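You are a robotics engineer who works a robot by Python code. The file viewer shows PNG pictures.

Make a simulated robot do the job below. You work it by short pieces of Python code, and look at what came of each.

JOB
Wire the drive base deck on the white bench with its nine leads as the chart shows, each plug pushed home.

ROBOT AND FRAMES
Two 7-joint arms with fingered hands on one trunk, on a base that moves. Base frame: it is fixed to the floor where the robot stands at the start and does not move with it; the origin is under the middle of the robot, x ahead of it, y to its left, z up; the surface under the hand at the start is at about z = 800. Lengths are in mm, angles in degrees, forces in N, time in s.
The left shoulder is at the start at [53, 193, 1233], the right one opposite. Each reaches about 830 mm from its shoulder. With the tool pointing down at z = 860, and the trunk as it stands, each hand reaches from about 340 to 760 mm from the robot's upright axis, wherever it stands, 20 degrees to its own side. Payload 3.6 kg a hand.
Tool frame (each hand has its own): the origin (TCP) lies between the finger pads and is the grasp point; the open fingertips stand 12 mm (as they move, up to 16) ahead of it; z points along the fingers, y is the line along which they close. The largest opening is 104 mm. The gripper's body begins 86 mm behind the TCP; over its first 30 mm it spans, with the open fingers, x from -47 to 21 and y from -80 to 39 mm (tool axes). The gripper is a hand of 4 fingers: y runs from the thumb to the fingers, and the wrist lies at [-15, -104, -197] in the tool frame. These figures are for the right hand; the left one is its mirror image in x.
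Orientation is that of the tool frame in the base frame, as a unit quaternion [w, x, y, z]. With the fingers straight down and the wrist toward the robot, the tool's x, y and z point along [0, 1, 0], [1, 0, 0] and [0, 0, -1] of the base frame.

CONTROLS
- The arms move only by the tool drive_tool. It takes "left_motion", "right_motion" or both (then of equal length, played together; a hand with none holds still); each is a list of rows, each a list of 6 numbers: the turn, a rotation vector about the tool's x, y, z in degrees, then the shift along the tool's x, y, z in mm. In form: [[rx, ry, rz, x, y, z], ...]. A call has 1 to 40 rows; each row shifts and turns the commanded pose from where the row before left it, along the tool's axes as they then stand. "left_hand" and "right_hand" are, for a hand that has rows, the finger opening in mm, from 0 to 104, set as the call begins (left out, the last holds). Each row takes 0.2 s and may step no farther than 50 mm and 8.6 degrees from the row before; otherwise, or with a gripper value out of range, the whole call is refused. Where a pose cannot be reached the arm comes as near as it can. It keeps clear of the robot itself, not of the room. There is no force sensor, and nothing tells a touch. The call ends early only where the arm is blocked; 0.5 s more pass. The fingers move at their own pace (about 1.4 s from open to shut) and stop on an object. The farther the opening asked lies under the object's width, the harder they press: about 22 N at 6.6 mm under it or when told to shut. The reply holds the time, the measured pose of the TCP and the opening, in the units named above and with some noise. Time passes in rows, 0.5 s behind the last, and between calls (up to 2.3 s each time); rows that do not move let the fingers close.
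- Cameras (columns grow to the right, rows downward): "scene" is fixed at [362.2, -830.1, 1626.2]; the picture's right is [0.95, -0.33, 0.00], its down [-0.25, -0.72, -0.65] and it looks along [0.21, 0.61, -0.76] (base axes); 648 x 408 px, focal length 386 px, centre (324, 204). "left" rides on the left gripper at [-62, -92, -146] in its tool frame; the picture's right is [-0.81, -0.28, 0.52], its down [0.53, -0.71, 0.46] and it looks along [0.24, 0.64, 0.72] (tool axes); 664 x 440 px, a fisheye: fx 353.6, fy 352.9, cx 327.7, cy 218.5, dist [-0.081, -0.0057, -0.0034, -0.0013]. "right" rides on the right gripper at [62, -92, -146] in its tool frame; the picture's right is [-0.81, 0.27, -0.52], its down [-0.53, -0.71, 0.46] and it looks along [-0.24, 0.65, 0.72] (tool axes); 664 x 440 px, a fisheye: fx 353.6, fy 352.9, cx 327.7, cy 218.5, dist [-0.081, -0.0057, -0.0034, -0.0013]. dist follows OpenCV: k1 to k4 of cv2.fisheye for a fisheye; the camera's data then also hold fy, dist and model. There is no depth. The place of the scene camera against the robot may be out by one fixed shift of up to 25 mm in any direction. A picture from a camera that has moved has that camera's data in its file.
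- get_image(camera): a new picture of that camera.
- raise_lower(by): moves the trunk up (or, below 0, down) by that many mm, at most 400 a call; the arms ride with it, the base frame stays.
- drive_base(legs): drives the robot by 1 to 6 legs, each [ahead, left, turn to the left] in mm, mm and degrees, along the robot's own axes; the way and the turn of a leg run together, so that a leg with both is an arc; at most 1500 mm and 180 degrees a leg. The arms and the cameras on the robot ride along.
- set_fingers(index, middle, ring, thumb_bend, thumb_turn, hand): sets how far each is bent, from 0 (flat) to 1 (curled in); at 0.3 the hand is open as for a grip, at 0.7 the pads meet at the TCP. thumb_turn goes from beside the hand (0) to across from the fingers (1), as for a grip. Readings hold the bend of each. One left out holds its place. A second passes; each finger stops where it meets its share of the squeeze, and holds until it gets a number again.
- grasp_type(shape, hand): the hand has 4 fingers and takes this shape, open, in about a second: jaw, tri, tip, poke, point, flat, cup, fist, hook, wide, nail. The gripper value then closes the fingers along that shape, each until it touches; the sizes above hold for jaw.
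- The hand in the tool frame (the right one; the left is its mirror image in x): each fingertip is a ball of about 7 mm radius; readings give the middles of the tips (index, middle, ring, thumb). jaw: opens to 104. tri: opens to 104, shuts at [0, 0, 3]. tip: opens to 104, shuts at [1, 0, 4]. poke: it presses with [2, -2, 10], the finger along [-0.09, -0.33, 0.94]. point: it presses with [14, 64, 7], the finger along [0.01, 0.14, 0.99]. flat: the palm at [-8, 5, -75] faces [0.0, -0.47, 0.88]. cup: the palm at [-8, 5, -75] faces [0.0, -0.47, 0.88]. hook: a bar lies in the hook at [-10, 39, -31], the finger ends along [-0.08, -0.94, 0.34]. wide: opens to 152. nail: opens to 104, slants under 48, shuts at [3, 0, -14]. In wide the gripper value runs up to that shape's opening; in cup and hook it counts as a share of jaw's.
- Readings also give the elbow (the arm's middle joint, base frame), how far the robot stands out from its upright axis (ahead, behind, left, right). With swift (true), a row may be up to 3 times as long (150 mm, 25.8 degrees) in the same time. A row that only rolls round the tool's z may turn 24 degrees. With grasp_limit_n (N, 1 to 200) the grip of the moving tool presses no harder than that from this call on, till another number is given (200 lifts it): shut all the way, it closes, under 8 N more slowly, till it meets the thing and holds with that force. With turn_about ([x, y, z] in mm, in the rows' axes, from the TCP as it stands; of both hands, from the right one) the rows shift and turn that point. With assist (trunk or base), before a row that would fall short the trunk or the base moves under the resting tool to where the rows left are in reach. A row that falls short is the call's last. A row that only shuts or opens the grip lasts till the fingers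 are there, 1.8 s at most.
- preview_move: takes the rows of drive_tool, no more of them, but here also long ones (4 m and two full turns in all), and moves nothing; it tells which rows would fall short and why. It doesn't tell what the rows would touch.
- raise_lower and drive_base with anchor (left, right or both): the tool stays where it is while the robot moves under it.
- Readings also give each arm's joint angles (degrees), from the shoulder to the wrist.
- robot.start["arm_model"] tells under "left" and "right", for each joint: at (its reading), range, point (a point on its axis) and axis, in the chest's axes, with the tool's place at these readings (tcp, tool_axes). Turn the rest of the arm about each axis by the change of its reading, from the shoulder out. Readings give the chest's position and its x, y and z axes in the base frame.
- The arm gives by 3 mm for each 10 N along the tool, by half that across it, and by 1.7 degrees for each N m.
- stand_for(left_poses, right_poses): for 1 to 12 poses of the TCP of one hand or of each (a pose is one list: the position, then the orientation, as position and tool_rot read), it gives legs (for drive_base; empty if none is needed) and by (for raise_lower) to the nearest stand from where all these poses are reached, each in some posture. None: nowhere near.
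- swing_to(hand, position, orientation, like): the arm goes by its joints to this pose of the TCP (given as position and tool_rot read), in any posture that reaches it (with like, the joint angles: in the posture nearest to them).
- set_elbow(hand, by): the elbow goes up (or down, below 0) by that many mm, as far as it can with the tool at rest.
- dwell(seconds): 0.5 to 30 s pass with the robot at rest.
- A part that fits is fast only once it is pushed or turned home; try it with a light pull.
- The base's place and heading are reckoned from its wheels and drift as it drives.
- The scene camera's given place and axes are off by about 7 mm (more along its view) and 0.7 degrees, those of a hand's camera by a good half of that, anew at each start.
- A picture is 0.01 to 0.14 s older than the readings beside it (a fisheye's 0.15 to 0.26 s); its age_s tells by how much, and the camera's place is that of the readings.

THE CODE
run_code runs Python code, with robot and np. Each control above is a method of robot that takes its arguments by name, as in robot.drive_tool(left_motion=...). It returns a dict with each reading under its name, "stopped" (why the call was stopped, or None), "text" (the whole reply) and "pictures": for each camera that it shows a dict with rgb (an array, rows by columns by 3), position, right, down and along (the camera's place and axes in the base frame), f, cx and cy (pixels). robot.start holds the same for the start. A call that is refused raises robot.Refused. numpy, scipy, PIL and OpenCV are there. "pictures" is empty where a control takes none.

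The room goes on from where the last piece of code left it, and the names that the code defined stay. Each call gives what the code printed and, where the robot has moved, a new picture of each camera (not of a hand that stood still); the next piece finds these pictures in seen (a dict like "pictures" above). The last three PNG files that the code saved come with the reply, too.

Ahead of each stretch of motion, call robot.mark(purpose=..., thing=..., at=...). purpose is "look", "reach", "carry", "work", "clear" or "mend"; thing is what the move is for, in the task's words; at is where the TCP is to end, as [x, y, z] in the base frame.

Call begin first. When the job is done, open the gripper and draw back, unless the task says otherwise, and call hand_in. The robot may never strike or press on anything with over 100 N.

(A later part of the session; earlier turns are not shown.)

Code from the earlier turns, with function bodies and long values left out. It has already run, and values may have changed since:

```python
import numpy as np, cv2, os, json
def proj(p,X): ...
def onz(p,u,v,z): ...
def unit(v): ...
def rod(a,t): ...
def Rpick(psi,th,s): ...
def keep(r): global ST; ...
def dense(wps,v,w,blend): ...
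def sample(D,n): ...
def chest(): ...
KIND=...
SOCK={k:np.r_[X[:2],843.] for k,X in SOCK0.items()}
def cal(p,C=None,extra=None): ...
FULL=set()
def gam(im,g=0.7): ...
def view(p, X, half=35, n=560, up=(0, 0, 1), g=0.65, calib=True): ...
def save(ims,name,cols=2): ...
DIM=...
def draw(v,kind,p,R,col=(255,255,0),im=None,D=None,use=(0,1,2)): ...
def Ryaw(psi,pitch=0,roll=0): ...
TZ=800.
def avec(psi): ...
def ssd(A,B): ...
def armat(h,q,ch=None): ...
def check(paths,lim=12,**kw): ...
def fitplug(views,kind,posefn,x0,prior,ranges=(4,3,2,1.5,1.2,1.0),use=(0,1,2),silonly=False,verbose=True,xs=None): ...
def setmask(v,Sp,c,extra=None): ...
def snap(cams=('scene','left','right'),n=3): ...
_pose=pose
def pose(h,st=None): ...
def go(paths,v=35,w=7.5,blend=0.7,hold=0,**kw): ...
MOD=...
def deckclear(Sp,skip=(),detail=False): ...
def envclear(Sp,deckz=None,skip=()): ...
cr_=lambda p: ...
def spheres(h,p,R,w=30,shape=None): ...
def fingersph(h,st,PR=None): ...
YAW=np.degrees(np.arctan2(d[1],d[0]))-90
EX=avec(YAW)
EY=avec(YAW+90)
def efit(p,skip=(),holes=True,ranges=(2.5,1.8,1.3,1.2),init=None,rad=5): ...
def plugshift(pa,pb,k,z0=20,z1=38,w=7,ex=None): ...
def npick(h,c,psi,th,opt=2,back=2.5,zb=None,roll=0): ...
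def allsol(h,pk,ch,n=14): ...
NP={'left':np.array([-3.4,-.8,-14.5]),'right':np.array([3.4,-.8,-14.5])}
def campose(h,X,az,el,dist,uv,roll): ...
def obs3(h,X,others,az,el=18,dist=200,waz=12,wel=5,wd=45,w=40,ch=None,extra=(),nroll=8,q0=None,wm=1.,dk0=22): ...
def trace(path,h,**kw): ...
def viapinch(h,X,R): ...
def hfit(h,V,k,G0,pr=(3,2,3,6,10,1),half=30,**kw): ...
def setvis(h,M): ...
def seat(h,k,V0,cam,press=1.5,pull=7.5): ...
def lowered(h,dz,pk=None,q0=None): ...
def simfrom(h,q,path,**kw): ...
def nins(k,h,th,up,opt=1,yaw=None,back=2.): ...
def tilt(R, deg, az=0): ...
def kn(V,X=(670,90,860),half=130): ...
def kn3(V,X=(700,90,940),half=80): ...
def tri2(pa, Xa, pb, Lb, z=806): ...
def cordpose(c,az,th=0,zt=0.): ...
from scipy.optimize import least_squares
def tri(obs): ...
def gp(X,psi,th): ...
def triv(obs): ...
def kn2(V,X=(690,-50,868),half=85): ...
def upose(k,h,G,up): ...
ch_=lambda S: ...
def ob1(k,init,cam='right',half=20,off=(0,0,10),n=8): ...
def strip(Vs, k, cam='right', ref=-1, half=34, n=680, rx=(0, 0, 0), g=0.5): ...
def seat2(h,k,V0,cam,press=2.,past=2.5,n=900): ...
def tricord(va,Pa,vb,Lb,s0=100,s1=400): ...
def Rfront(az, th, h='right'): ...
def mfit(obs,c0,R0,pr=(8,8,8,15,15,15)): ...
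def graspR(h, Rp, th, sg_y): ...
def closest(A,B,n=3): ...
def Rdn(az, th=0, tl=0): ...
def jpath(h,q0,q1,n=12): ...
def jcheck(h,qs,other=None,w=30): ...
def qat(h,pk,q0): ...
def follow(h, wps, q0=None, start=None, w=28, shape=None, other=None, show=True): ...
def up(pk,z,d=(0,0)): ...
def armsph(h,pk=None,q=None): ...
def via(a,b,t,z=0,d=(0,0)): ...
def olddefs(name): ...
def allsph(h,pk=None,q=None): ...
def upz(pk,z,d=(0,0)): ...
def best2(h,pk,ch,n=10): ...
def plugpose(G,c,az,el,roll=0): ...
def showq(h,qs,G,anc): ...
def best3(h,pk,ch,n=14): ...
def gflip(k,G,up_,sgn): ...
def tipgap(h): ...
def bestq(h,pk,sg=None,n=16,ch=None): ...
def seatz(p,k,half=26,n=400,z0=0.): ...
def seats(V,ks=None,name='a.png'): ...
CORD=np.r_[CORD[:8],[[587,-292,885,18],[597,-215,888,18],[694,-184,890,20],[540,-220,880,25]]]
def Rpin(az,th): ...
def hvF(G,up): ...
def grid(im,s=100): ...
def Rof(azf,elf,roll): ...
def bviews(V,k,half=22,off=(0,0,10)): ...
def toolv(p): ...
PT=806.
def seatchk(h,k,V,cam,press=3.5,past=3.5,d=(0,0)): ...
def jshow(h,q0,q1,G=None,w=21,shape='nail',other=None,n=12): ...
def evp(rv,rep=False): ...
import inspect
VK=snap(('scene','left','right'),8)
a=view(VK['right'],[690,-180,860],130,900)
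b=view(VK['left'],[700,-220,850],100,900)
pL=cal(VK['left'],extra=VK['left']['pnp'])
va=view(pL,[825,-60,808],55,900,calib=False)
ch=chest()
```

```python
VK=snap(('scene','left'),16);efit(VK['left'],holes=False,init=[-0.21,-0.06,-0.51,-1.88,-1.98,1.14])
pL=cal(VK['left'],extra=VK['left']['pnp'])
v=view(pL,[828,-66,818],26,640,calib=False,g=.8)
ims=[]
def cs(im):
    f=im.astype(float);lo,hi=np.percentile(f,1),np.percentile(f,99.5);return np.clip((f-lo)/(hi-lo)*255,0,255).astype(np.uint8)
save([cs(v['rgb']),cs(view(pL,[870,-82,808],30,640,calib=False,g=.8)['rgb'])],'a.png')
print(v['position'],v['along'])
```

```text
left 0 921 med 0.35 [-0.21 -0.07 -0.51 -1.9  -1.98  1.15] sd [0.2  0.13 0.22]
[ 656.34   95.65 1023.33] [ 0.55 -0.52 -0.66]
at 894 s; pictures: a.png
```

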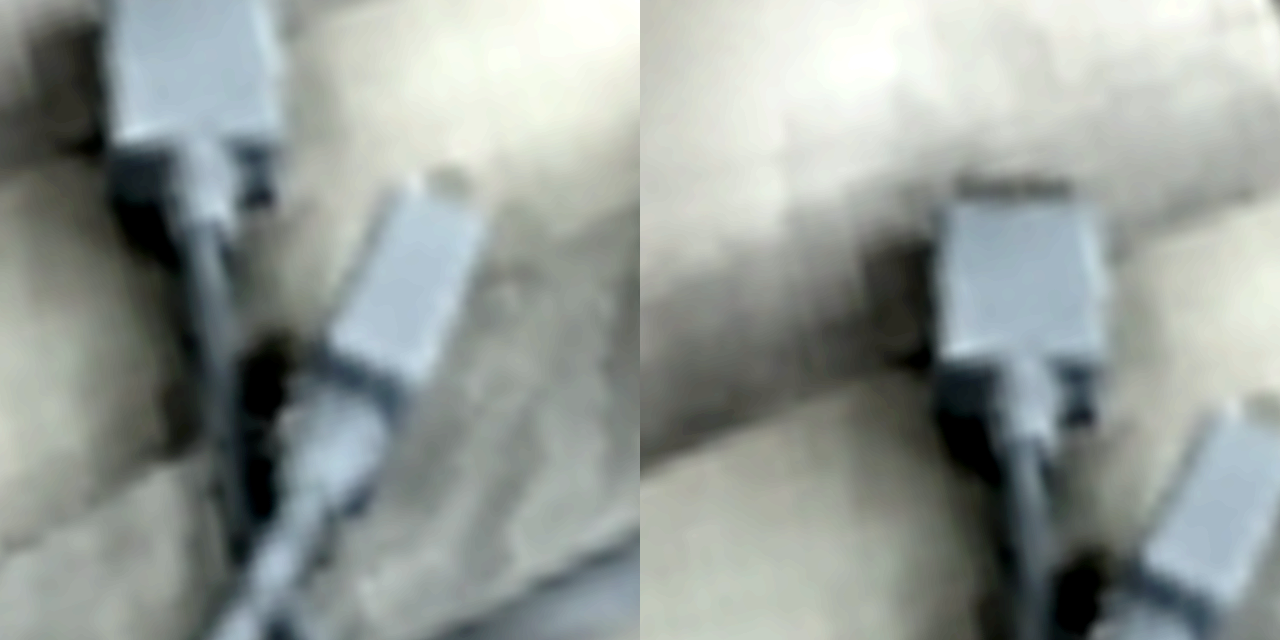

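```python
C4=[(325,345),(420,390),(487,220),(400,185)]
for z in (818,821.5,826):
    Q=np.array([onz(v,*u,z) for u in C4]);a=(Q[2]+Q[3]-Q[0]-Q[1])/2;b=(Q[1]+Q[2]-Q[0]-Q[3])/2
    print(z,Q.mean(0).round(1),'len %.1f wid %.1f psi %.0f'%(np.linalg.norm(a),np.linalg.norm(b),np.degrees(np.arctan2(a[1],a[0]))),'angle',np.degrees(np.arccos(unit(a)@unit(b))).round())
v2=view(pL,[870,-82,808],30,640,calib=False,g=.8)
Q=np.array([onz(v2,*u,TZ+8) for u in [(300,362),(465,357),(462,205),(305,203)]]);a=(Q[2]+Q[3]-Q[0]-Q[1])/2;print(Q.mean(0),np.linalg.norm(a),np.degrees(np.arctan2(a[1],a[0])))
def boxclear(h,P_,R_):
    # the gripper body as the task gives it, against the chart
    g=np.array([[x,y,z] for x in np.linspace(-21,47,5) for y in np.linspace(-80,39,7) for z in (-86,-101,-116)]);W=P_+g@R_.T
    return round(float(np.min(np.hypot(np.maximum(836+.045*(W[:,1]+402)-W[:,0],0),np.maximum(893-W[:,2],0)))),1)
for psi in (-62,-72,-80):
  for th in (15,28):
    for roll in (0,-12):
        pk=npick('left',[827,-64,0],psi,th,opt=2,back=3,zb=PT+9,roll=roll);Sp=spheres('left',*pk,18,'nail')
        print(psi,th,roll,'z',pk[1][:,2].round(2),envclear(Sp),'box',boxclear('left',*pk),'low',(Sp[:,2]-Sp[:,3]).round()[:9])
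```

```text
818 [826.3 -74.5 818. ] len 21.8 wid 8.9 psi -60 angle 108.0
821.5 [823.4 -71.6 821.5] len 21.4 wid 8.8 psi -60 angle 108.0
826 [819.7 -67.8 826. ] len 20.9 wid 8.6 psi -60 angle 108.0
[869.45 -89.35 809.45] 24.286854542470092 -40.71035747307885
-62 15 0 z [ 0.12 -0.23 -0.97] {'left': 395, 'door': 420, 'back': 26, 'chart': 1, 'poster': 586, 'bench': 2, 'deck': 5} box 0.0 low [807. 807. 804. 828. 810. 828. 819. 818. 821.]
-62 15 -12 z [-0.06 -0.32 -0.94] {'left': 387, 'door': 427, 'back': 22, 'chart': -4, 'poster': 602, 'bench': 2, 'deck': 9} box 0.0 low [810. 803. 811. 837. 803. 819. 815. 812. 819.]
-62 28 0 z [ 0.22 -0.41 -0.88] {'left': 375, 'door': 384, 'back': 28, 'chart': 11, 'poster': 616, 'bench': 2, 'deck': 8} box 4.2 low [806. 806. 804. 825. 809. 826. 815. 810. 813.]
-62 28 -12 z [ 0.06 -0.5  -0.86] {'left': 357, 'door': 390, 'back': 25, 'chart': 7, 'poster': 632, 'bench': 1, 'deck': 9} box 0.0 low [810. 803. 811. 833. 803. 817. 811. 804. 811.]
-72 15 0 z [ 0.08 -0.25 -0.97] {'left': 385, 'door': 405, 'back': 21, 'chart': -4, 'poster': 600, 'bench': 2, 'deck': 13} box 0.0 low [807. 807. 804. 828. 810. 828. 819. 818. 821.]
-72 15 -12 z [-0.11 -0.31 -0.94] {'left': 371, 'door': 419, 'back': 17, 'chart': -9, 'poster': 610, 'bench': 2, 'deck': 15} box 0.0 low [810. 803. 811. 837. 803. 819. 815. 812. 819.]
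-72 28 0 z [ 0.15 -0.45 -0.88] {'left': 350, 'door': 371, 'back': 23, 'chart': 5, 'poster': 633, 'bench': 2, 'deck': 14} box 0.0 low [806. 806. 804. 825. 809. 826. 815. 810. 813.]
-72 28 -12 z [-0.03 -0.5  -0.86] {'left': 338, 'door': 384, 'back': 20, 'chart': 2, 'poster': 643, 'bench': 1, 'deck': 14} box 0.0 low [810. 803. 811. 833. 803. 817. 811. 804. 811.]
-80 15 0 z [ 0.04 -0.25 -0.97] {'left': 368, 'door': 396, 'back': 18, 'chart': -8, 'poster': 613, 'bench': 2, 'deck': 19} box 0.0 low [807. 807. 804. 828. 810. 828. 819. 818. 821.]
-80 15 -12 z [-0.15 -0.29 -0.94] {'left': 360, 'door': 416, 'back': 14, 'chart': -11, 'poster': 618, 'bench': 2, 'deck': 20} box 0.0 low [810. 803. 811. 837. 803. 819. 815. 812. 819.]
-80 28 0 z [ 0.08 -0.46 -0.88] {'left': 332, 'door': 364, 'back': 19, 'chart': 0, 'poster': 646, 'bench': 2, 'deck': 19} box 0.0 low [806. 806. 804. 825. 809. 826. 815. 810. 813.]
-80 28 -12 z [-0.1  -0.49 -0.86] {'left': 325, 'door': 383, 'back': 16, 'chart': -2, 'poster': 652, 'bench': 1, 'deck': 19} box 0.0 low [810. 803. 811. 833. 803. 817. 811. 804. 811.]
at 894 s; pictures: none, as the robot has not moved
```

```python
pS=cal(VK['scene']) if 'cal' not in VK['scene'] else VK['scene']
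va=view(pL,[765,-25,850],85,900,calib=False,g=.7);vb=view(VK['scene'],[765,-25,850],85,900,g=.9)
save([grid(cs(va['rgb'])),grid(cs(vb['rgb']))],'a.png')
# pose of the plug from its top face
U=np.array(C4,float)
def f(x):
    R=Ryaw(x[3],x[4],x[5]);X=x[:3]+np.array([[-12.5,4,7.75],[-12.5,-4,7.75],[12.5,-4,7.75],[12.5,4,7.75]])@R.T
    B=x[:3]+np.array([[a,b,-7.75] for a in(-12.5,12.5) for b in(-4,4)]+[[21,0,-6]])@R.T
    return np.r_[(proj(v,X)-U).ravel()/8,(B[:,2].min()-PT)]
for r0 in (-20,20):
    o=least_squares(f,[823,-71,815,-60,5,r0]);print(o.x.round(1),o.cost)
```

```text
[823.3 -68.  816.1 -57.6   7.3  17.4] 0.11627683390959852
[823.3 -68.  816.1 -57.6   7.3  17.4] 0.1162768339094103
at 894 s; pictures: a.png
```

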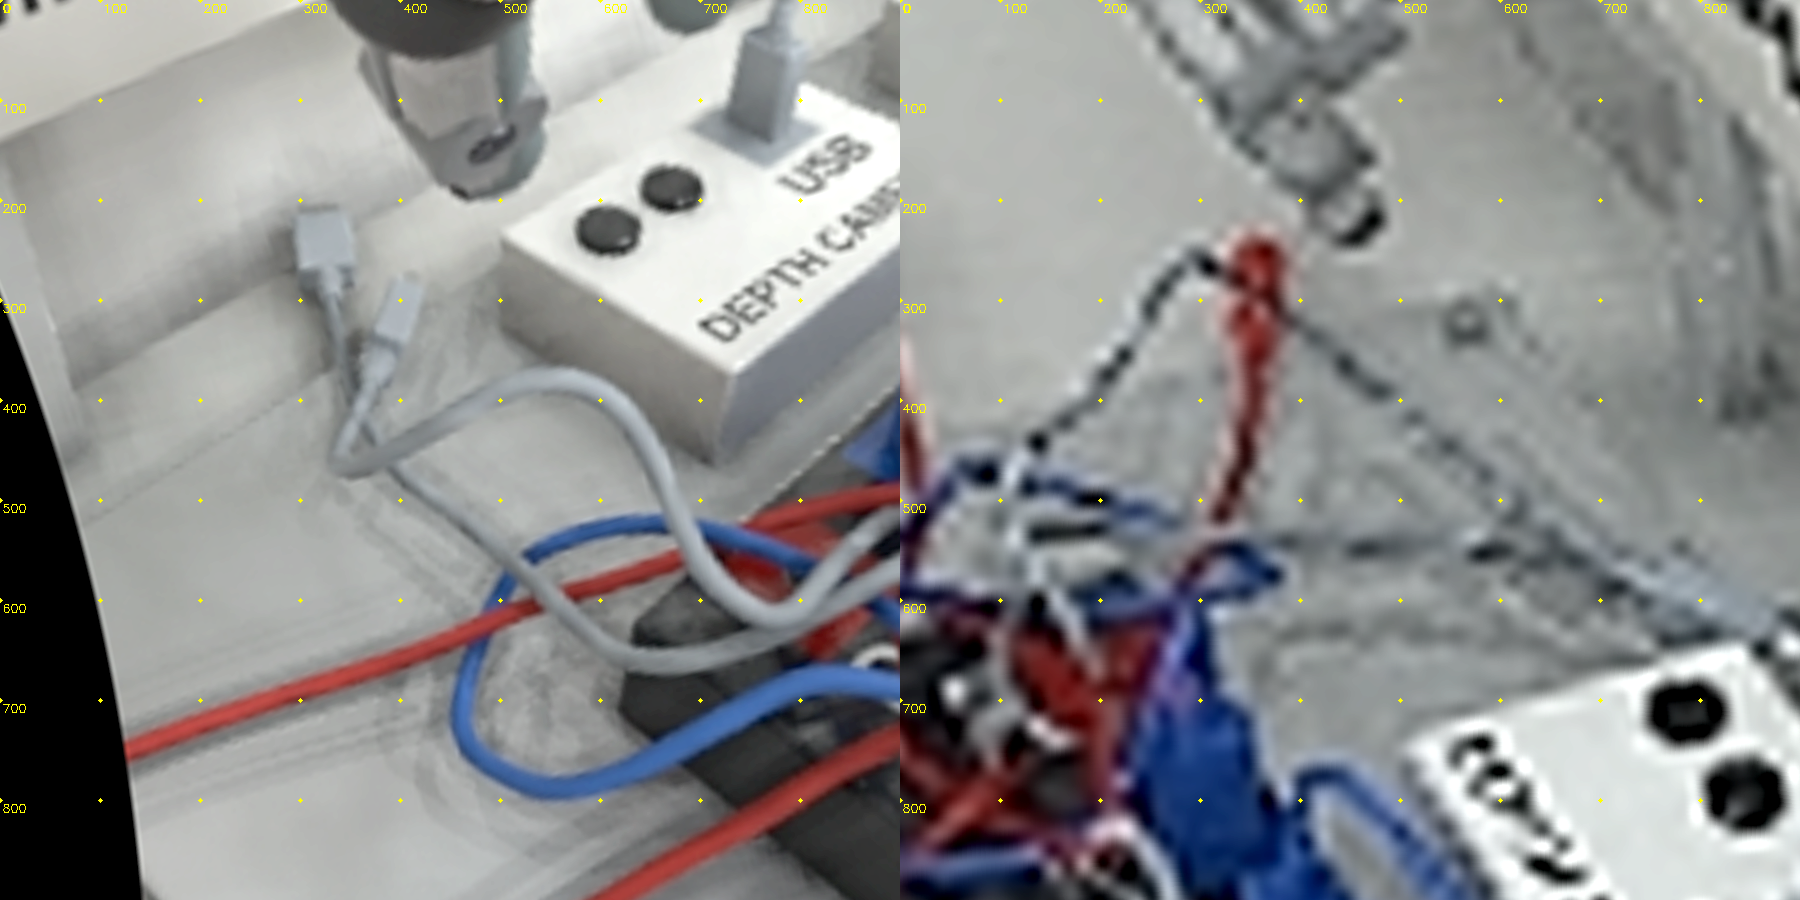

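```python
Pa=[(375,375),(355,420),(340,460),(380,455),(440,415),(500,385),(560,375),(620,410),(660,480),(700,560),(750,605),(790,615),(840,560),(890,520)]
Lb=[(740,580),(600,500),(480,395),(380,310),(300,260),(250,295),(200,385),(130,455),(110,520),(130,580),(170,630),(200,680)]
T1=tricord(va,Pa[:7],vb,Lb[:6]);T2=tricord(va,Pa[6:],vb,Lb[4:]);print(T1);print(T2)
print(tricord(va,[(400,475),(460,525),(520,570),(570,620),(630,660),(700,660)],vb,[(720,590),(600,550),(450,548),(300,540),(200,520),(130,530),(110,560)]))
```

```text
[[813.2 -52.3 819.5   0.1]
 [803.5 -36.3 823.2   0.2]
 [787.6 -17.1 837.    0.2]
 [759.3  -1.6 871.3   0.6]
 [750.7  -6.8 882.6   0.3]
 [741.3  -9.9 893.    0.6]
 [734.2 -15.1 895.8   0.5]]
[[734.2 -15.1 895.8   0.5]
 [725.2 -18.3 892.3   0.7]
 [717.3 -19.5 881.7   0.8]
 [707.5 -18.3 871.7   0.9]
 [699.1 -21.3 864.9   0.2]
 [698.  -38.5 845.3   0.3]
 [691.9 -33.6 870.5   0.6]
 [694.1 -62.9 852.3   0.1]]
[[785.4 -31.8 822.    0.8]
 [763.6 -26.7 827.3   0.6]
 [744.7 -22.6 832.8   0.5]
 [728.6 -16.9 837.7   0.3]
 [713.7 -13.7 843.4   0.5]
 [703.3 -18.  849.1   0.2]]
at 894 s; pictures: none, as the robot has not moved
```

```python
ARCH=np.array([[803.5,-36.3,823.2],[787.6,-17.1,837],[772,-6,855],[759.3,-1.6,871.3],[750.7,-6.8,882.6],[741.3,-9.9,893],[734.2,-15.1,895.8],[725.2,-18.3,892.3],[717.3,-19.5,881.7],[707.5,-18.3,871.7]]);ARCH=np.c_[ARCH,np.full(len(ARCH),2.3)]
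cH=np.array([823.3,-68,816.1]);RH=Ryaw(-57.6,7.3,17.4)
print(MOD)
res=[]
for psi in (-52,-58,-64,-70):
  for th in (15,22,28,34):
    for roll in (0,4,8):
        g=cH-4*RH[:,0];pk=npick('left',g,psi,th,opt=2,back=0,zb=816.5+roll*.25,roll=roll);Sp=spheres('left',*pk,17,'nail')
        e=envclear(Sp);res.append((psi,th,roll,e['chart'],boxclear('left',*pk),deckclear(Sp,(),True),round(ssd(Sp,ARCH)),(Sp[:,2]-Sp[:,3]).round()[[2,7]].tolist()))
for r in res:
    if min(r[3],r[4])>5 and r[5][0]>0: print(r)
```

```text
[(-54, 15, -205, 72), (40, 110, -102, 8), (38, 110, -252, -162), (-153, -84, 38, 138), (-154, -74, -141, 9), (-155, -87, -269, -171), (-239, -169, -160, 30)]
(-58, 28, 0, 17, 9.0, (3, 'mod', 2), -15, [805.0, 812.0])
(-58, 28, 4, 18, 11.7, (2, 'mod', 3), -15, [804.0, 815.0])
(-58, 28, 8, 20, 16.0, (1, 'mod', 3), -14, [802.0, 818.0])
(-58, 34, 0, 22, 13.8, (3, 'mod', 2), -25, [805.0, 808.0])
(-58, 34, 4, 23, 16.1, (3, 'mod', 2), -25, [804.0, 811.0])
(-58, 34, 8, 25, 19.9, (3, 'mod', 2), -23, [802.0, 814.0])
(-64, 22, 8, 13, 9.3, (4, 'mod', 3), -11, [802.0, 822.0])
(-64, 28, 0, 13, 6.3, (6, 'mod', 2), -19, [805.0, 812.0])
(-64, 28, 4, 14, 8.3, (6, 'mod', 2), -20, [804.0, 815.0])
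(-64, 28, 8, 17, 12.7, (6, 'mod', 3), -22, [802.0, 818.0])
(-64, 34, 0, 17, 10.3, (6, 'mod', 2), -27, [805.0, 808.0])
(-64, 34, 4, 19, 12.1, (6, 'mod', 2), -29, [804.0, 811.0])
(-64, 34, 8, 20, 16.0, (6, 'mod', 2), -30, [802.0, 814.0])
(-70, 22, 8, 9, 7.0, (9, 'mod', 3), -16, [802.0, 822.0])
(-70, 28, 4, 10, 5.1, (10, 'mod', 2), -24, [804.0, 815.0])
(-70, 28, 8, 13, 9.7, (10, 'mod', 2), -25, [802.0, 818.0])
(-70, 34, 0, 13, 6.2, (9, 'mod', 2), -26, [805.0, 808.0])
(-70, 34, 4, 15, 8.4, (9, 'mod', 2), -28, [804.0, 811.0])
(-70, 34, 8, 16, 12.2, (9, 'mod', 2), -30, [802.0, 814.0])
at 894 s; pictures: none, as the robot has not moved
```

```python
VR=snap(('right',),8)['right'];efit(VR,holes=False)
ys=np.arange(-400,51,15.);E=np.c_[836+.045*(ys+402),ys,np.full(len(ys),893.)]
ims=[]
for p,X,hf in ((pL,[850,-60,893],110),(cal(VR,extra=VR['pnp']),[850,-120,893],150),(cal(VK['scene']),[850,-120,893],170)):
    vv=view(p,X,hf,640,calib=False);im=vv['rgb'].copy()
    for u in proj(vv,E): cv2.circle(im,(int(u[0]),int(u[1])),2,(255,0,0),-1)
    ims.append(im)
save(ims,'a.png',3)
def deckall(Sp,skip=()):
    d=Sp[:,:3]-SOCK['E'];u=d@EX;v=d@EY;z=d[:,2];r=Sp[:,3];o={}
    o['mod']=np.min([np.linalg.norm([np.maximum(np.maximum(a-u,u-b),0),np.maximum(np.maximum(c-v,v-e),0),np.maximum(z,0)],axis=0)-r for a,b,c,e in MOD],0)
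    cyl=lambda a,b,rr,h:np.hypot(np.maximum(np.hypot(u-a,v-b)-rr,0),np.maximum(z-h,0))-r
    o['turret']=cyl(-102,-66,26,27);o['ant']=cyl(96,-238,4,47)
    for k in FULL:
        if k not in skip:
            q=SOCK[k]-SOCK['E'];D=DIM[KIND[k]];a,b=q@EX,q@EY
            o[k]=np.minimum(np.linalg.norm([np.maximum(abs(u-a)-D['W']/2,0),np.maximum(abs(v-b)-D['T']/2,0),np.maximum(z-25,0)],axis=0)-r,cyl(a,b,3.5,42))
    return {k:(round(float(x.min())),int(x.argmin())) for k,x in o.items() if x.min()<18}
for k in ('H','RAD'):
    for th in (30,36,42,48):
        pk=nins(k,'left',th,0,opt=2,yaw=YAW-90,back=4);print(k,th,deckall(spheres('left',*pk,8,'nail')))
```

```text
right 0 671 med 0.43 [ 0.13 -0.05  0.1  -1.47  3.42  0.56] sd [0.24 0.24 0.2 ]
H 30 {'mod': (9, 2), 'turret': (8, 13), 'K': (3, 5), 'LSLAN': (6, 10), 'B': (8, 13), 'G': (0, 2)}
H 36 {'mod': (9, 2), 'turret': (12, 13), 'K': (3, 5), 'LSLAN': (14, 10), 'B': (13, 13), 'G': (0, 2)}
H 42 {'mod': (8, 2), 'K': (2, 5), 'G': (0, 2)}
H 48 {'mod': (8, 2), 'K': (2, 5), 'G': (-1, 3)}
RAD 30 {'mod': (9, 2), 'turret': (7, 13), 'ant': (6, 7), 'K': (4, 10), 'LSLAN': (17, 13)}
RAD 36 {'mod': (9, 2), 'turret': (15, 13), 'ant': (5, 7), 'K': (13, 10)}
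RAD 42 {'mod': (8, 2), 'ant': (6, 7)}
RAD 48 {'mod': (8, 2), 'ant': (4, 5)}
at 894 s; pictures: a.png
```

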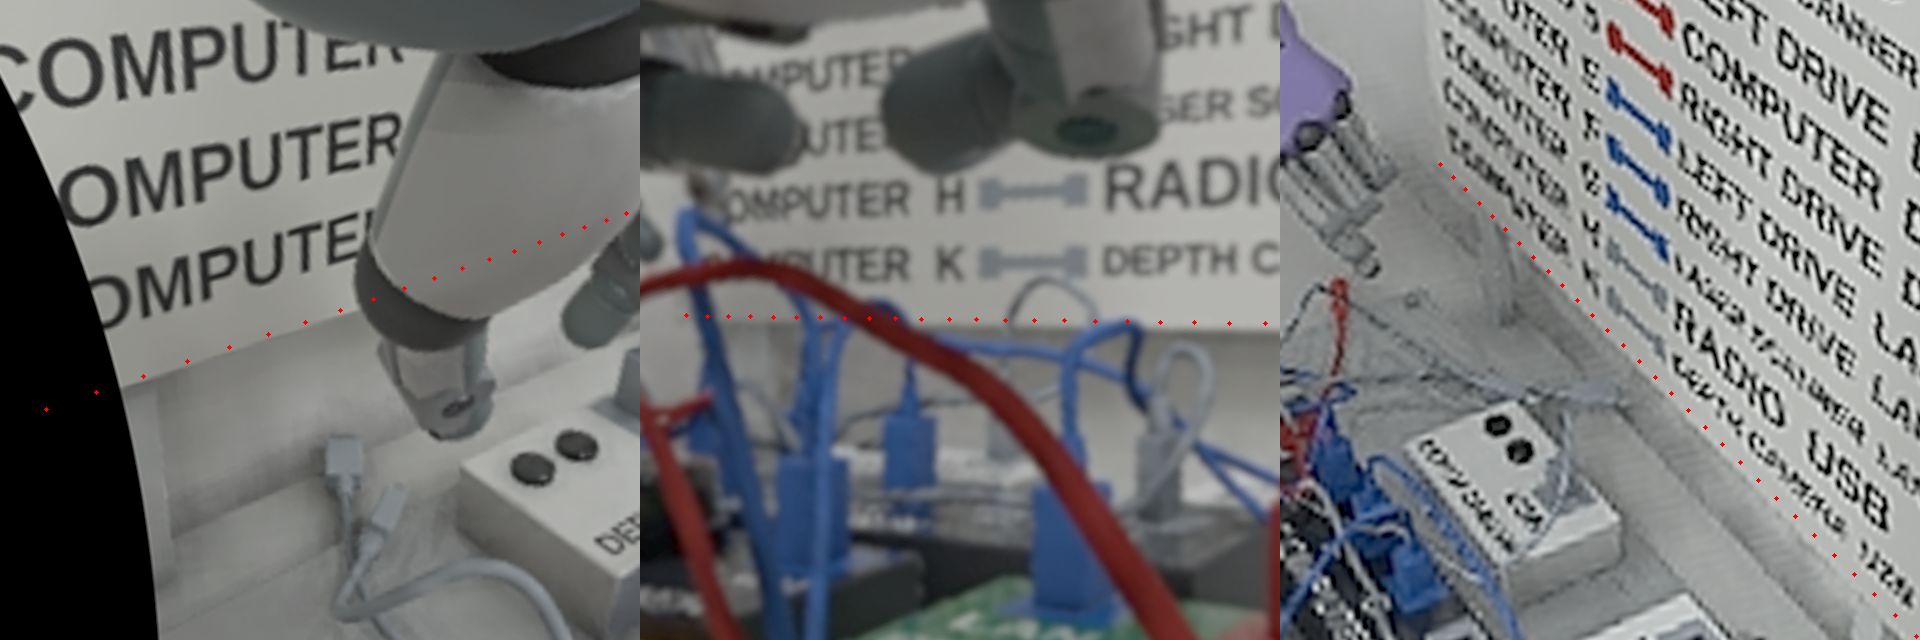

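```python
def chartd(Sp): x,y,z,r=Sp.T;return round(float((np.hypot(np.maximum(840+.045*(y+402)-x,0),np.maximum(886-z,0))-r).min()))
def boxS(P_,R_,h='left'):
    g=np.array([[x*(1 if h=='left' else -1),y,z] for x in np.linspace(-21,47,5) for y in np.linspace(-80,39,7) for z in (-86,-101,-116)]);return np.c_[P_+g@R_.T,np.zeros(len(g))]
def tpick(h,g,psi,th,opt,roll=0):
    s=(1 if h=='right' else -1)*(1 if opt==1 else -1);R=rod(avec(psi),np.radians(roll))@Rpick(psi,th,s);return np.array(g,float)-R@[0,0,3.5],R
g=cH-4*RH[:,0]
for psi in (-58,-64):
  for th in (28,34,40):
    for roll in (8,15):
        pk=tpick('left',g,psi,th,2,roll);Sp=spheres('left',*pk,20,'tip');d=np.linalg.norm(Sp[:,None,:3]-ARCH[None,:,:3],axis=2).min(1)-Sp[:,3]
        print(psi,th,roll,'chart',chartd(Sp),chartd(boxS(*pk)),deckall(Sp),'arch',round(d.min()),d.argmin(),'low',(Sp[:9,2]-Sp[:9,3]).round().tolist())
for th in (36,42,48):
    R_=Rfront(YAW,th,'left');pk=(SOCK['H']+[0,0,16.5]-R_@[0,0,3.5],R_);print(th,deckall(spheres('left',*pk,8,'tip')),deckall(spheres('left',*pk,20,'tip')),best3('left',pk,chest(),8))
```

```text
-58 28 8 chart 17 26 {'mod': (11, 2)} arch -7 10 low [806.0, 810.0, 821.0, 840.0, 830.0, 854.0, 835.0, 828.0, 840.0]
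-58 28 15 chart 19 35 {'mod': (7, 3), 'E': (16, 11)} arch -8 10 low [804.0, 812.0, 817.0, 834.0, 833.0, 857.0, 836.0, 830.0, 838.0]
-58 34 8 chart 20 31 {'mod': (12, 0)} arch -16 10 low [806.0, 810.0, 820.0, 837.0, 830.0, 852.0, 832.0, 824.0, 835.0]
-58 34 15 chart 22 40 {'mod': (10, 3), 'LDLAN': (13, 12)} arch -15 10 low [804.0, 812.0, 816.0, 831.0, 832.0, 855.0, 833.0, 825.0, 834.0]
-58 40 8 chart 24 35 {'mod': (12, 0)} arch -25 10 low [806.0, 810.0, 818.0, 834.0, 828.0, 849.0, 829.0, 819.0, 830.0]
-58 40 15 chart 25 44 {'mod': (12, 0), 'LDDC': (10, 12), 'LDLAN': (-2, 12)} arch -19 10 low [804.0, 812.0, 815.0, 828.0, 831.0, 853.0, 830.0, 821.0, 829.0]
-64 28 8 chart 15 22 {'mod': (14, 0)} arch -9 10 low [806.0, 810.0, 821.0, 840.0, 830.0, 854.0, 835.0, 828.0, 840.0]
-64 28 15 chart 17 32 {'mod': (12, 3)} arch -12 10 low [804.0, 812.0, 817.0, 834.0, 833.0, 857.0, 836.0, 830.0, 838.0]
-64 34 8 chart 18 26 {'mod': (14, 0)} arch -18 10 low [806.0, 810.0, 820.0, 837.0, 830.0, 852.0, 832.0, 824.0, 835.0]
-64 34 15 chart 20 36 {'mod': (14, 0), 'LDLAN': (15, 12)} arch -20 10 low [804.0, 812.0, 816.0, 831.0, 832.0, 855.0, 833.0, 825.0, 834.0]
-64 40 8 chart 21 30 {'mod': (14, 0)} arch -29 10 low [806.0, 810.0, 818.0, 834.0, 828.0, 849.0, 829.0, 819.0, 830.0]
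-64 40 15 chart 22 39 {'mod': (14, 0), 'LDDC': (3, 12), 'LDLAN': (6, 12)} arch -28 10 low [804.0, 812.0, 815.0, 828.0, 831.0, 853.0, 830.0, 821.0, 829.0]
36 {'mod': (7, 1), 'K': (13, 4), 'LSLAN': (14, 10), 'B': (2, 13), 'G': (9, 2)} {'mod': (7, 1), 'K': (8, 4), 'LSLAN': (14, 10), 'B': (2, 13), 'G': (5, 2)} s35 m35 c63 [54, 47, -64, 109, 26, -23, -41] e[368, 109, 1040]
42 {'mod': (7, 1), 'K': (13, 4), 'B': (17, 13), 'G': (9, 2)} {'mod': (7, 1), 'K': (8, 4), 'B': (17, 13), 'G': (4, 2)} s35 m35 c84 [70, 50, -81, 109, 27, -22, -27] e[405, 116, 1083] / s29 m29 c64 [46, 41, -48, 109, -135, 35, 118] e[351, 87, 1008]
48 {'mod': (7, 1), 'K': (13, 4), 'G': (9, 2)} {'mod': (7, 1), 'K': (7, 4), 'G': (4, 2)} s37 m37 c69 [48, 40, -47, 107, 51, -42, -63] e[363, 81, 1010] / s35 m35 c72 [50, 41, -49, 107, -129, 40, 118] e[367, 85, 1016]
at 894 s; pictures: none, as the robot has not moved
```

```python
pkH=tpick('left',cH-4*RH[:,0],-58,35,2,10)
hv=(pkH[0]+[-18,-4,30],pkH[1]);cur=pose('left')
wps=[via(cur,hv,.45,z=35,d=(-25,0)),(hv[0]+[-25,-3,32],hv[1]),hv]
q,_,_,_=follow('left',wps,w=20,shape='tip')
def pathclear(h,wps,start=None,w=20,shape='tip',extra=None):
    d=dense([start or pose(h)]+[(np.asarray(p,float),R) for p,R in wps],35,7.5,.7);n=int(np.ceil((len(d[0])-1)/d[2]))*2;o=[]
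    for p,R in sample(d,n):
        Sp=spheres(h,p,R,w,shape);o.append((chartd(Sp),chartd(boxS(p,R,h)),deckclear(Sp))+((round(ssd(Sp,extra)),) if extra is not None else ()))
    return np.array(o).T
print(pathclear('left',wps+[(pkH[0]+[-3,0,14],pkH[1]),pkH],extra=ARCH))
q2,_,_,_=follow('left',[pkH],q0=q,start=hv,w=20,shape='tip')
R_=Rfront(YAW,42,'left');insH=(SOCK['H']+[0,0,16.5+8.5+13]-R_@[0,0,3.5],R_)
q3,_,_,_=follow('left',[hv,(hv[0]+[-35,-3,55],hv[1]),via(hv,insH,.5,z=85,d=(-20,0)),upz(insH,55),insH],q0=q2,start=pkH,w=8,shape='tip')
LH=np.r_[spheres('left',*insH,8,'tip'),armat('left',q3)]
oA=obs3('right',SOCK['H'],[LH,CORD],62,20,200);oB=obs3('right',SOCK['H'],[LH,CORD],113,24,190,q0=[48,32,-28,120,10,-101,79])
```

```text
n 20 err 0.2 margin 22 {'chart': 27, 'bench': 34, 'deck': 8} body 234 other 999 q [ 48  41 -39  89  10 -39  88] elbow [ 363.   87. 1015.]
[[ 80  80  80  79  78  77  76  75  75  74  74  74  74  74  75  75  76  76  76  75  74  74  74  72  70  68  67  65  63  62  60  59  58  56  55  53  47  37  28  20  20  21  21]
 [ 87  87  88  91  89  87  85  83  82  81  80  79  79  79  79  79  80  80  80  80  80  80  80  81  82  83  84  85  87  86  84  83  81  79  78  76  69  60  49  40  35  34  34]
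 [ 68  68  68  68  69  69  69  70  70  70  71  71  70  68  66  64  63  61  59  57  55  53  52  50  49  46  44  42  40  38  36  32  29  27  24  22  21  12   8  11  12  12  12]
 [ 26  26  25  25  24  23  22  22  21  21  21  21  21  22  22  23  24  25  25  25  24  23  23  23  24  24  26  27  24  21  19  17  15  14  13  11   5   0 -12 -20 -20 -20 -20]]
n 4 err 0.0 margin 55 {'back': 50, 'chart': 21, 'bench': 4, 'deck': 8} body 227 other 999 q [ 50  37 -40  79   9 -33  87] elbow [ 376.   69. 1008.]
n 25 err 0.1 margin 26 {'back': 57, 'chart': 24, 'bench': 9, 'deck': 11} body 221 other 999 q [ 85  51 -97 112  17 -21  -8] elbow [ 429.  122. 1127.]
J 2.0 az/el/d 72 20 197 uv [162. 214.] tcp [ 757. -269.  898.] cam [ 633. -404.  906.] q [ 86.  32. -99.  74.  25.  28.  16.] elbow [ 480. -631. 1103.] env 33 deck 25 other 34 body 239 turn 56
J 1.7 az/el/d 61 19 188 uv [111. 290.] tcp [ 764. -291.  903.] cam [ 605. -383.  901.] q [ 54.  29. -54.  76.   2.  22.  40.] elbow [ 394. -617.  995.] env 34 deck 21 other 34 body 208 turn 81
J 2.1 az/el/d 71 23 198 uv [135. 280.] tcp [ 739. -254.  929.] cam [ 630. -401.  915.] q [ 84.  33. -94.  75.  20.  35.  19.] elbow [ 474. -633. 1095.] env 34 deck 37 other 34 body 240 turn 60
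J 5.4 az/el/d 111 24 268 uv [219. 209.] tcp [ 690. -296.  935.] cam [ 778. -457.  947.] q [  65.   14.  -26.   60.   94. -102.  157.] elbow [ 458. -552. 1022.] env 56 deck 36 other 33 body 194 turn 132
J 5.3 az/el/d 107 24 262 uv [221. 287.] tcp [ 665. -308.  899.] cam [ 762. -456.  947.] q [  61.   17.  -29.   69.   86. -103.  157.] elbow [ 442. -564. 1010.] env 65 deck 25 other 33 body 193 turn 121
J 3.9 az/el/d 109 25 246 uv [116.  78.] tcp [ 678. -295. 1016.] cam [ 764. -439.  941.] q [  68.   19.  -38.   54.  132. -101.  155.] elbow [ 463. -572. 1036.] env 55 deck 91 other 41 body 209 turn 152
at 894 s; pictures: none, as the robot has not moved
```

```python
robot.mark(purpose='reach',thing='grey lead plug for COMPUTER H',at=pkH[0].round().tolist())
if check({'left':wps},lim=5):
    go({'left':wps},left_hand=20)
    V1h=snap(('left','scene'),10);efit(V1h['left'],holes=False);p2=cal(V1h['left'],extra=V1h['left']['pnp'])
    v2=view(p2,cH,30,800,calib=False,g=.7)
    save([draw(v2,'USB',cH,RH),cv2.resize(gam(V1h['left']['rgb'],.7),(1207,800))[:,200:1000]],'a.png')
```

```text
left max err 0.2 q end [ 48.  41. -39.  89.  10. -39.  88.] elbow [ 363.   87. 1015.] wrist [625. -29. 982.]
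  clear {'left': 183, 'door': 72, 'back': 67, 'chart': 27, 'poster': 608, 'bench': 33, 'deck': 7} q6 max 57 worst elbow y 175
rows 20 between arms 210
left at [803.5 -66.5 848. ] err [ 1.81  0.71 -1.43] 0.51 deg w 21.3 q [ 49.  42. -42.  89.   9. -39.  90.] elbow [370.9, 90.4, 1020.5] t 898.3
left 0 291 med 0.21 [-0.13 -0.38  0.09 -1.01  1.   -0.57] sd [0.26 0.33 0.22]
at 898 s; pictures: scene, left, a.png
```

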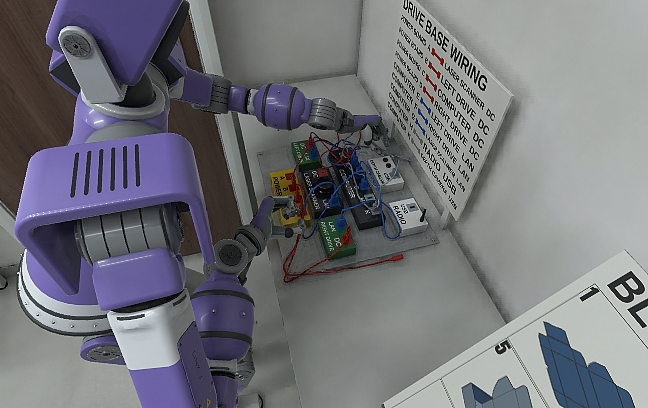

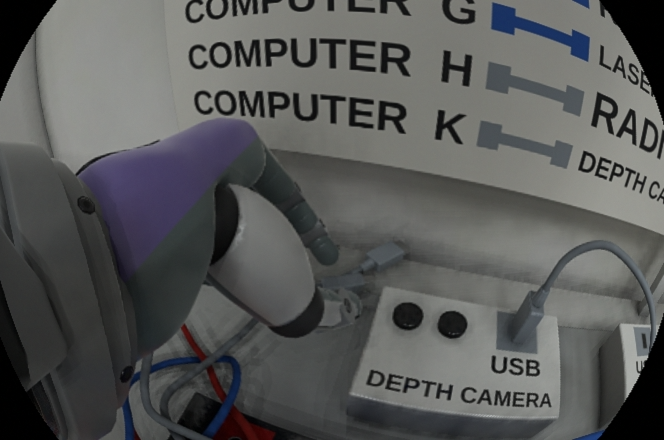

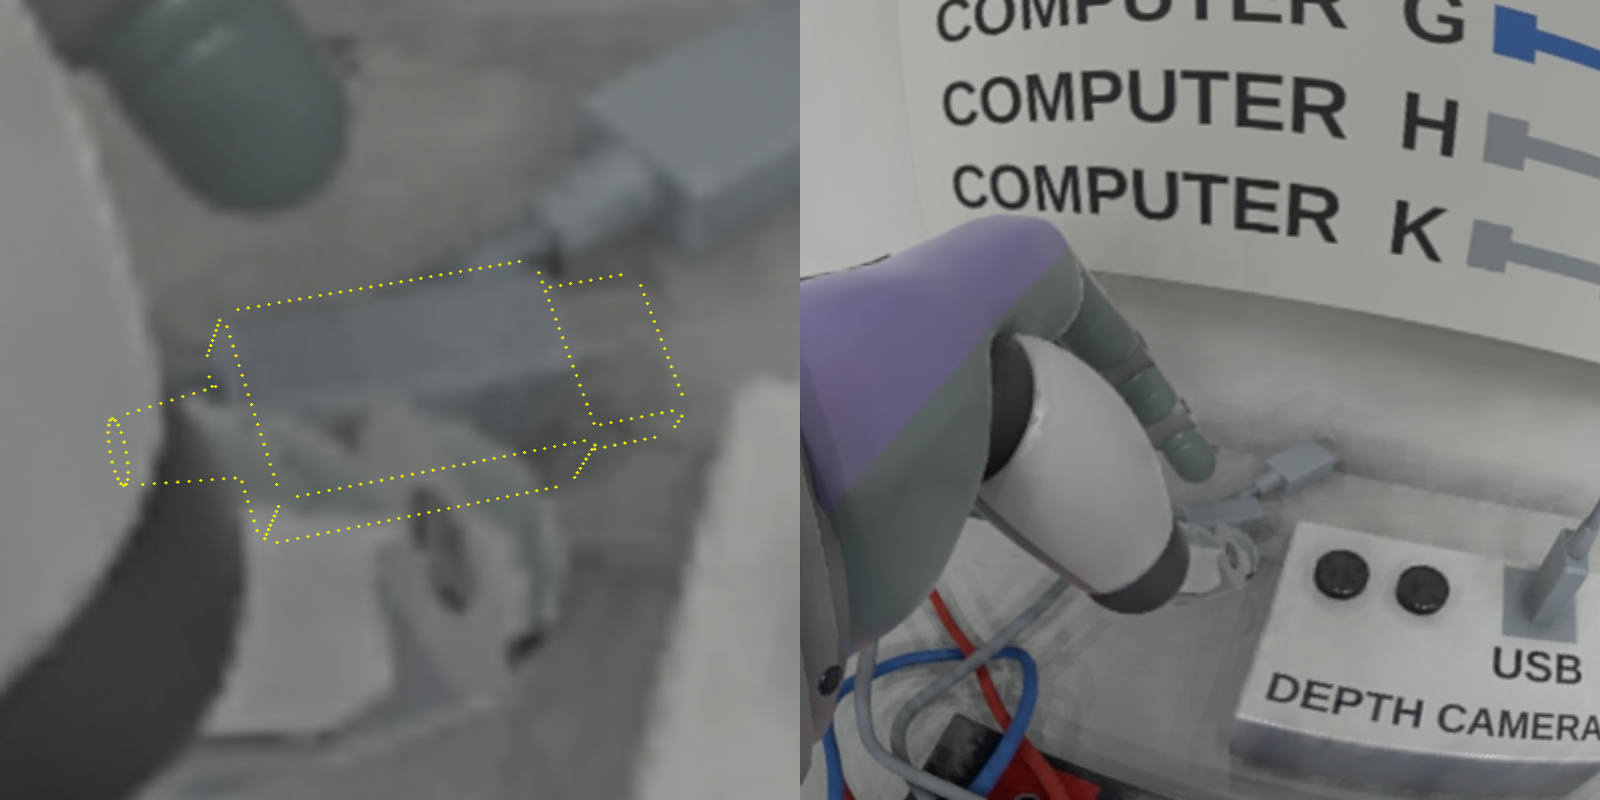

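```python
vA=view(pL,cH,26,700,calib=False,g=.7);vB=view(p2,cH,26,700,calib=False,g=.7)
Pv,Rv=toolv(V1h['left']);print('vis-kin',Pv-pose('left')[0])
setmask(vB,fingersph('left',V1h['left']['st'],(Pv,Rv)),cH)
pf=lambda x,i:(x[:3],Ryaw(x[3],x[4],x[5]),None)
xH=fitplug([vA,vB],'USB',pf,np.r_[cH,-57.6,7.3,107.4],(3,3,3,6,6,15),ranges=(2,1.5,1.2,1,1),use=(0,2))
save([draw(dict(w,rgb=cs(w['rgb'])),'USB',*pf(xH,0)[:2]) for w in (vA,vB)],'a.png');print(ST['left_fingertips'])
```

```text
vis-kin [ 1.08  1.19 -0.54]
x [822.1  -66.88 817.52 -57.95   7.96 106.86] 
sd [0.1  0.09 0.14 0.28 0.44 0.41] inl [129, 58] med res 0.33
[[0.6, 16.1, 4.7], [8.6, -4.1, -48.1], [24.5, -7.2, -54.9], [-0.2, -18.3, 2.7]]
at 898 s; pictures: a.png
```

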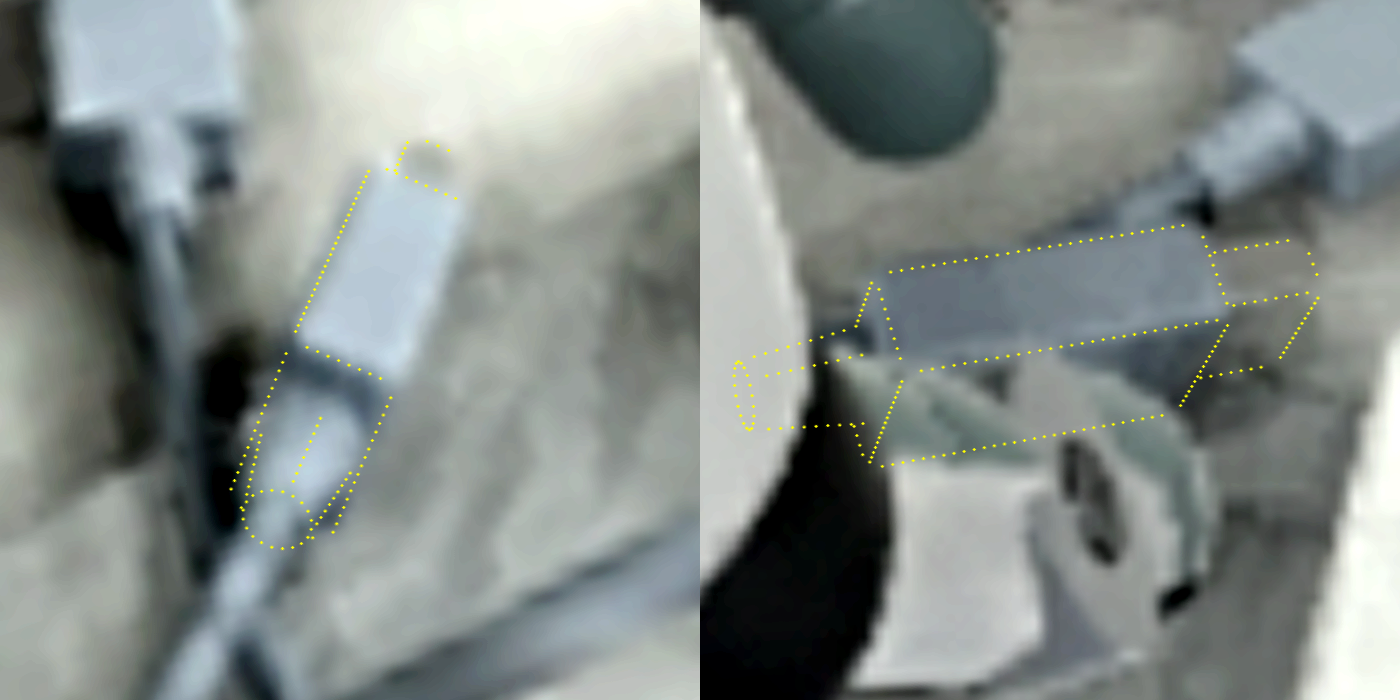

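```python
cH=xH[:3];RH=Ryaw(*xH[3:]);off=Pv-_pose('left')[0];print(off)
pkH=tpick('left',cH-3.5*RH[:,0]+[0,0,.5]-off,-58,35,2,12)
pkH=(pkH[0]+pkH[1]@[0,.9,0],pkH[1])
go({'left':[(pkH[0]+pkH[1]@[0,0,0]+[1,1,15],pkH[1]),pkH]},v=14,blend=.5)
V2h=snap(('left',),10);efit(V2h['left'],holes=False,init=V1h['left']['pnp']);p3=cal(V2h['left'],extra=V2h['left']['pnp'])
v3=view(p3,cH,30,800,calib=False,g=.7);Pv,Rv=toolv(V2h['left']);print('plug in tool',Rv.T@(cH-Pv),ST['left_fingertips'])
save([draw(dict(v3,rgb=cs(v3['rgb'])),'USB',cH,RH),cs(v3['rgb'])],'a.png')
```

```text
[-0.73  0.48  0.89]
left at [821.4 -62.2 821.9] err [1.23 0.37 1.29] 0.66 deg w 21.4 q [ 50.  37. -41.  79.   6. -32.  89.] elbow [376.2, 69.4, 1007.1] t 899.6
left 0 251 med 0.25 [ 0.02 -0.39  0.22 -0.96  0.84  0.05] sd [0.18 0.24 0.17]
plug in tool [-1.61 -3.58  6.93] [[0.6, 16.1, 4.7], [8.6, -4.1, -48.1], [24.5, -7.2, -54.9], [-0.2, -18.3, 2.7]]
at 900 s; pictures: scene, left, a.png
```

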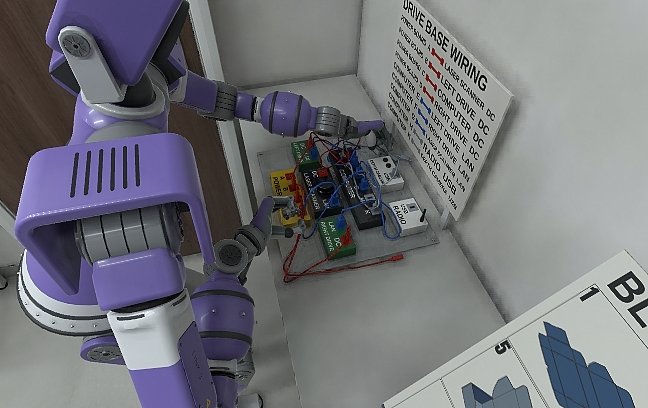

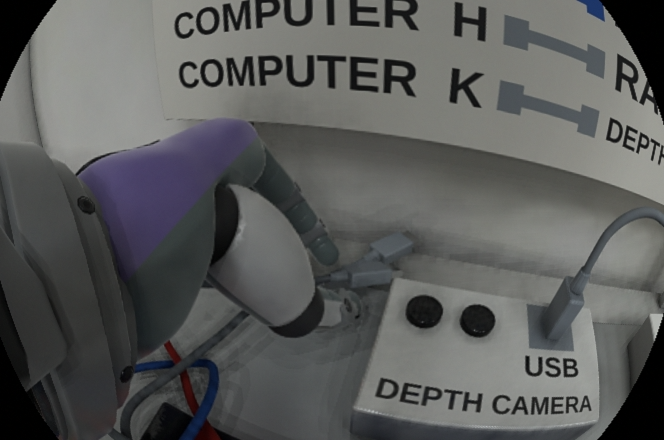

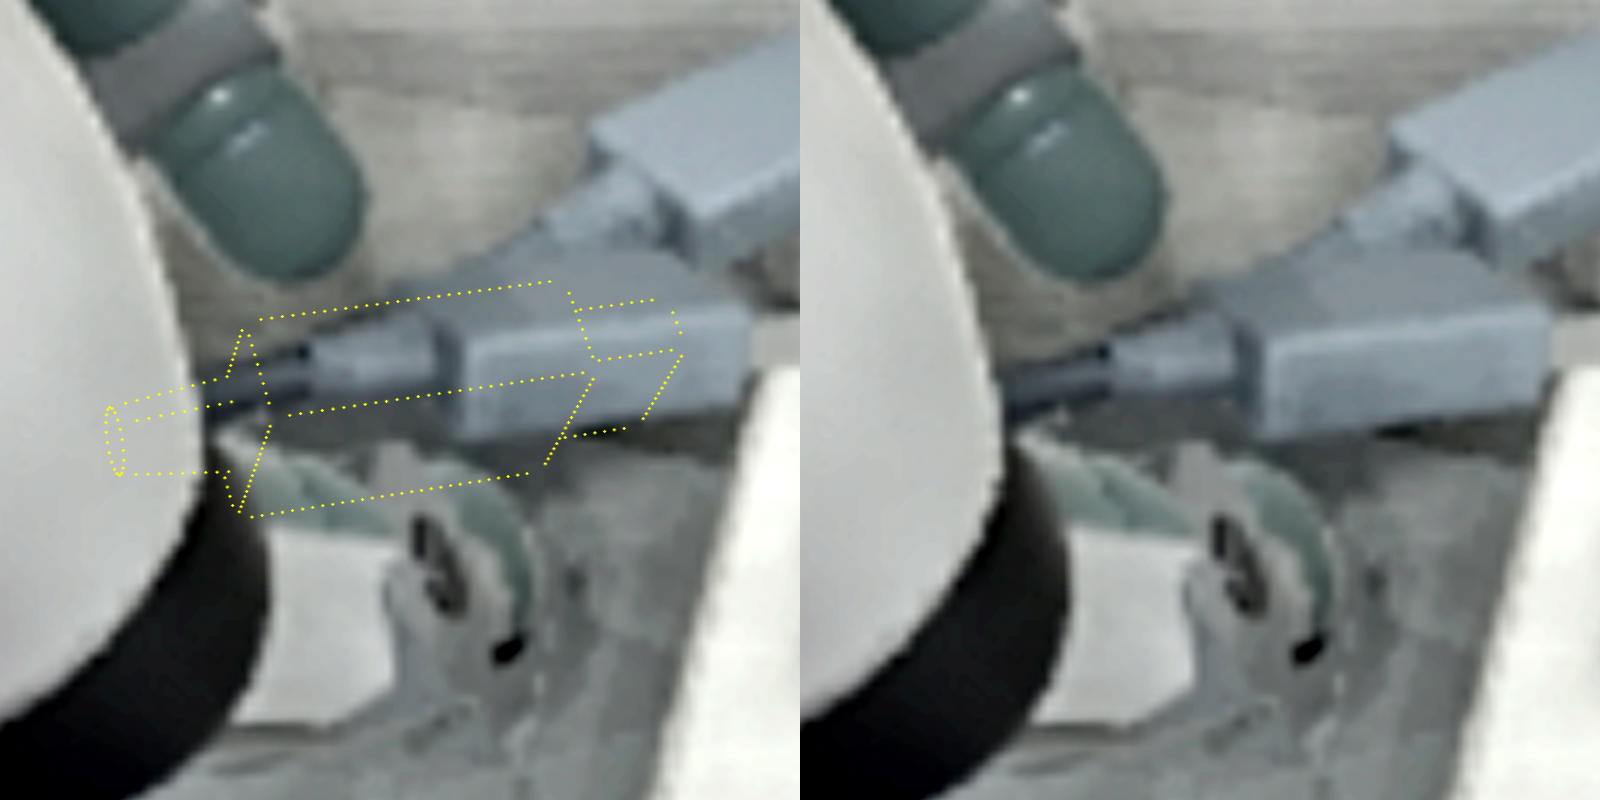

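```python
U=np.array([(470,342),(745,305),(668,255),(392,292),(463,436),(742,395)],float)
Xm=np.array([[-12.5,-7.75,4],[12.5,-7.75,4],[12.5,7.75,4],[-12.5,7.75,4],[-12.5,-7.75,-4],[12.5,-7.75,-4]])
def f(x):
    R=Ryaw(*x[3:]);B=x[:3]+np.array([[a,b,c] for a in(-12.5,12.5) for b in(-7.75,7.75) for c in (-4,4)])@R.T
    return np.r_[(proj(v3,x[:3]+Xm@R.T)-U).ravel()/8,(B[:,2].min()-PT+.5)/1.5]
o=least_squares(f,[833,-80,812,-58,0,0]);print(o.x.round(1),o.cost)
vB=view(p3,o.x[:3],26,700,calib=False,g=.7);xH2=fitplug([vB],'USB',pf,o.x,(2,2,1,6,6,15),ranges=(1.5,1.2,1,1),use=(0,2))
save([draw(dict(vB,rgb=cs(vB['rgb'])),'USB',*pf(xH2,0)[:2]),view(V2h['left'],[760,-30,840],80,700)['rgb']],'a.png')
```

```text
[835.9 -77.4 812.7 -56.8   9.7 -25. ] 4.178144497401418
x [835.92 -77.19 812.85 -56.01  10.07 -22.46] 
sd [0.65 0.12 0.63 0.68 0.58 0.8 ] inl [86] med res 0.22
at 900 s; pictures: a.png
```

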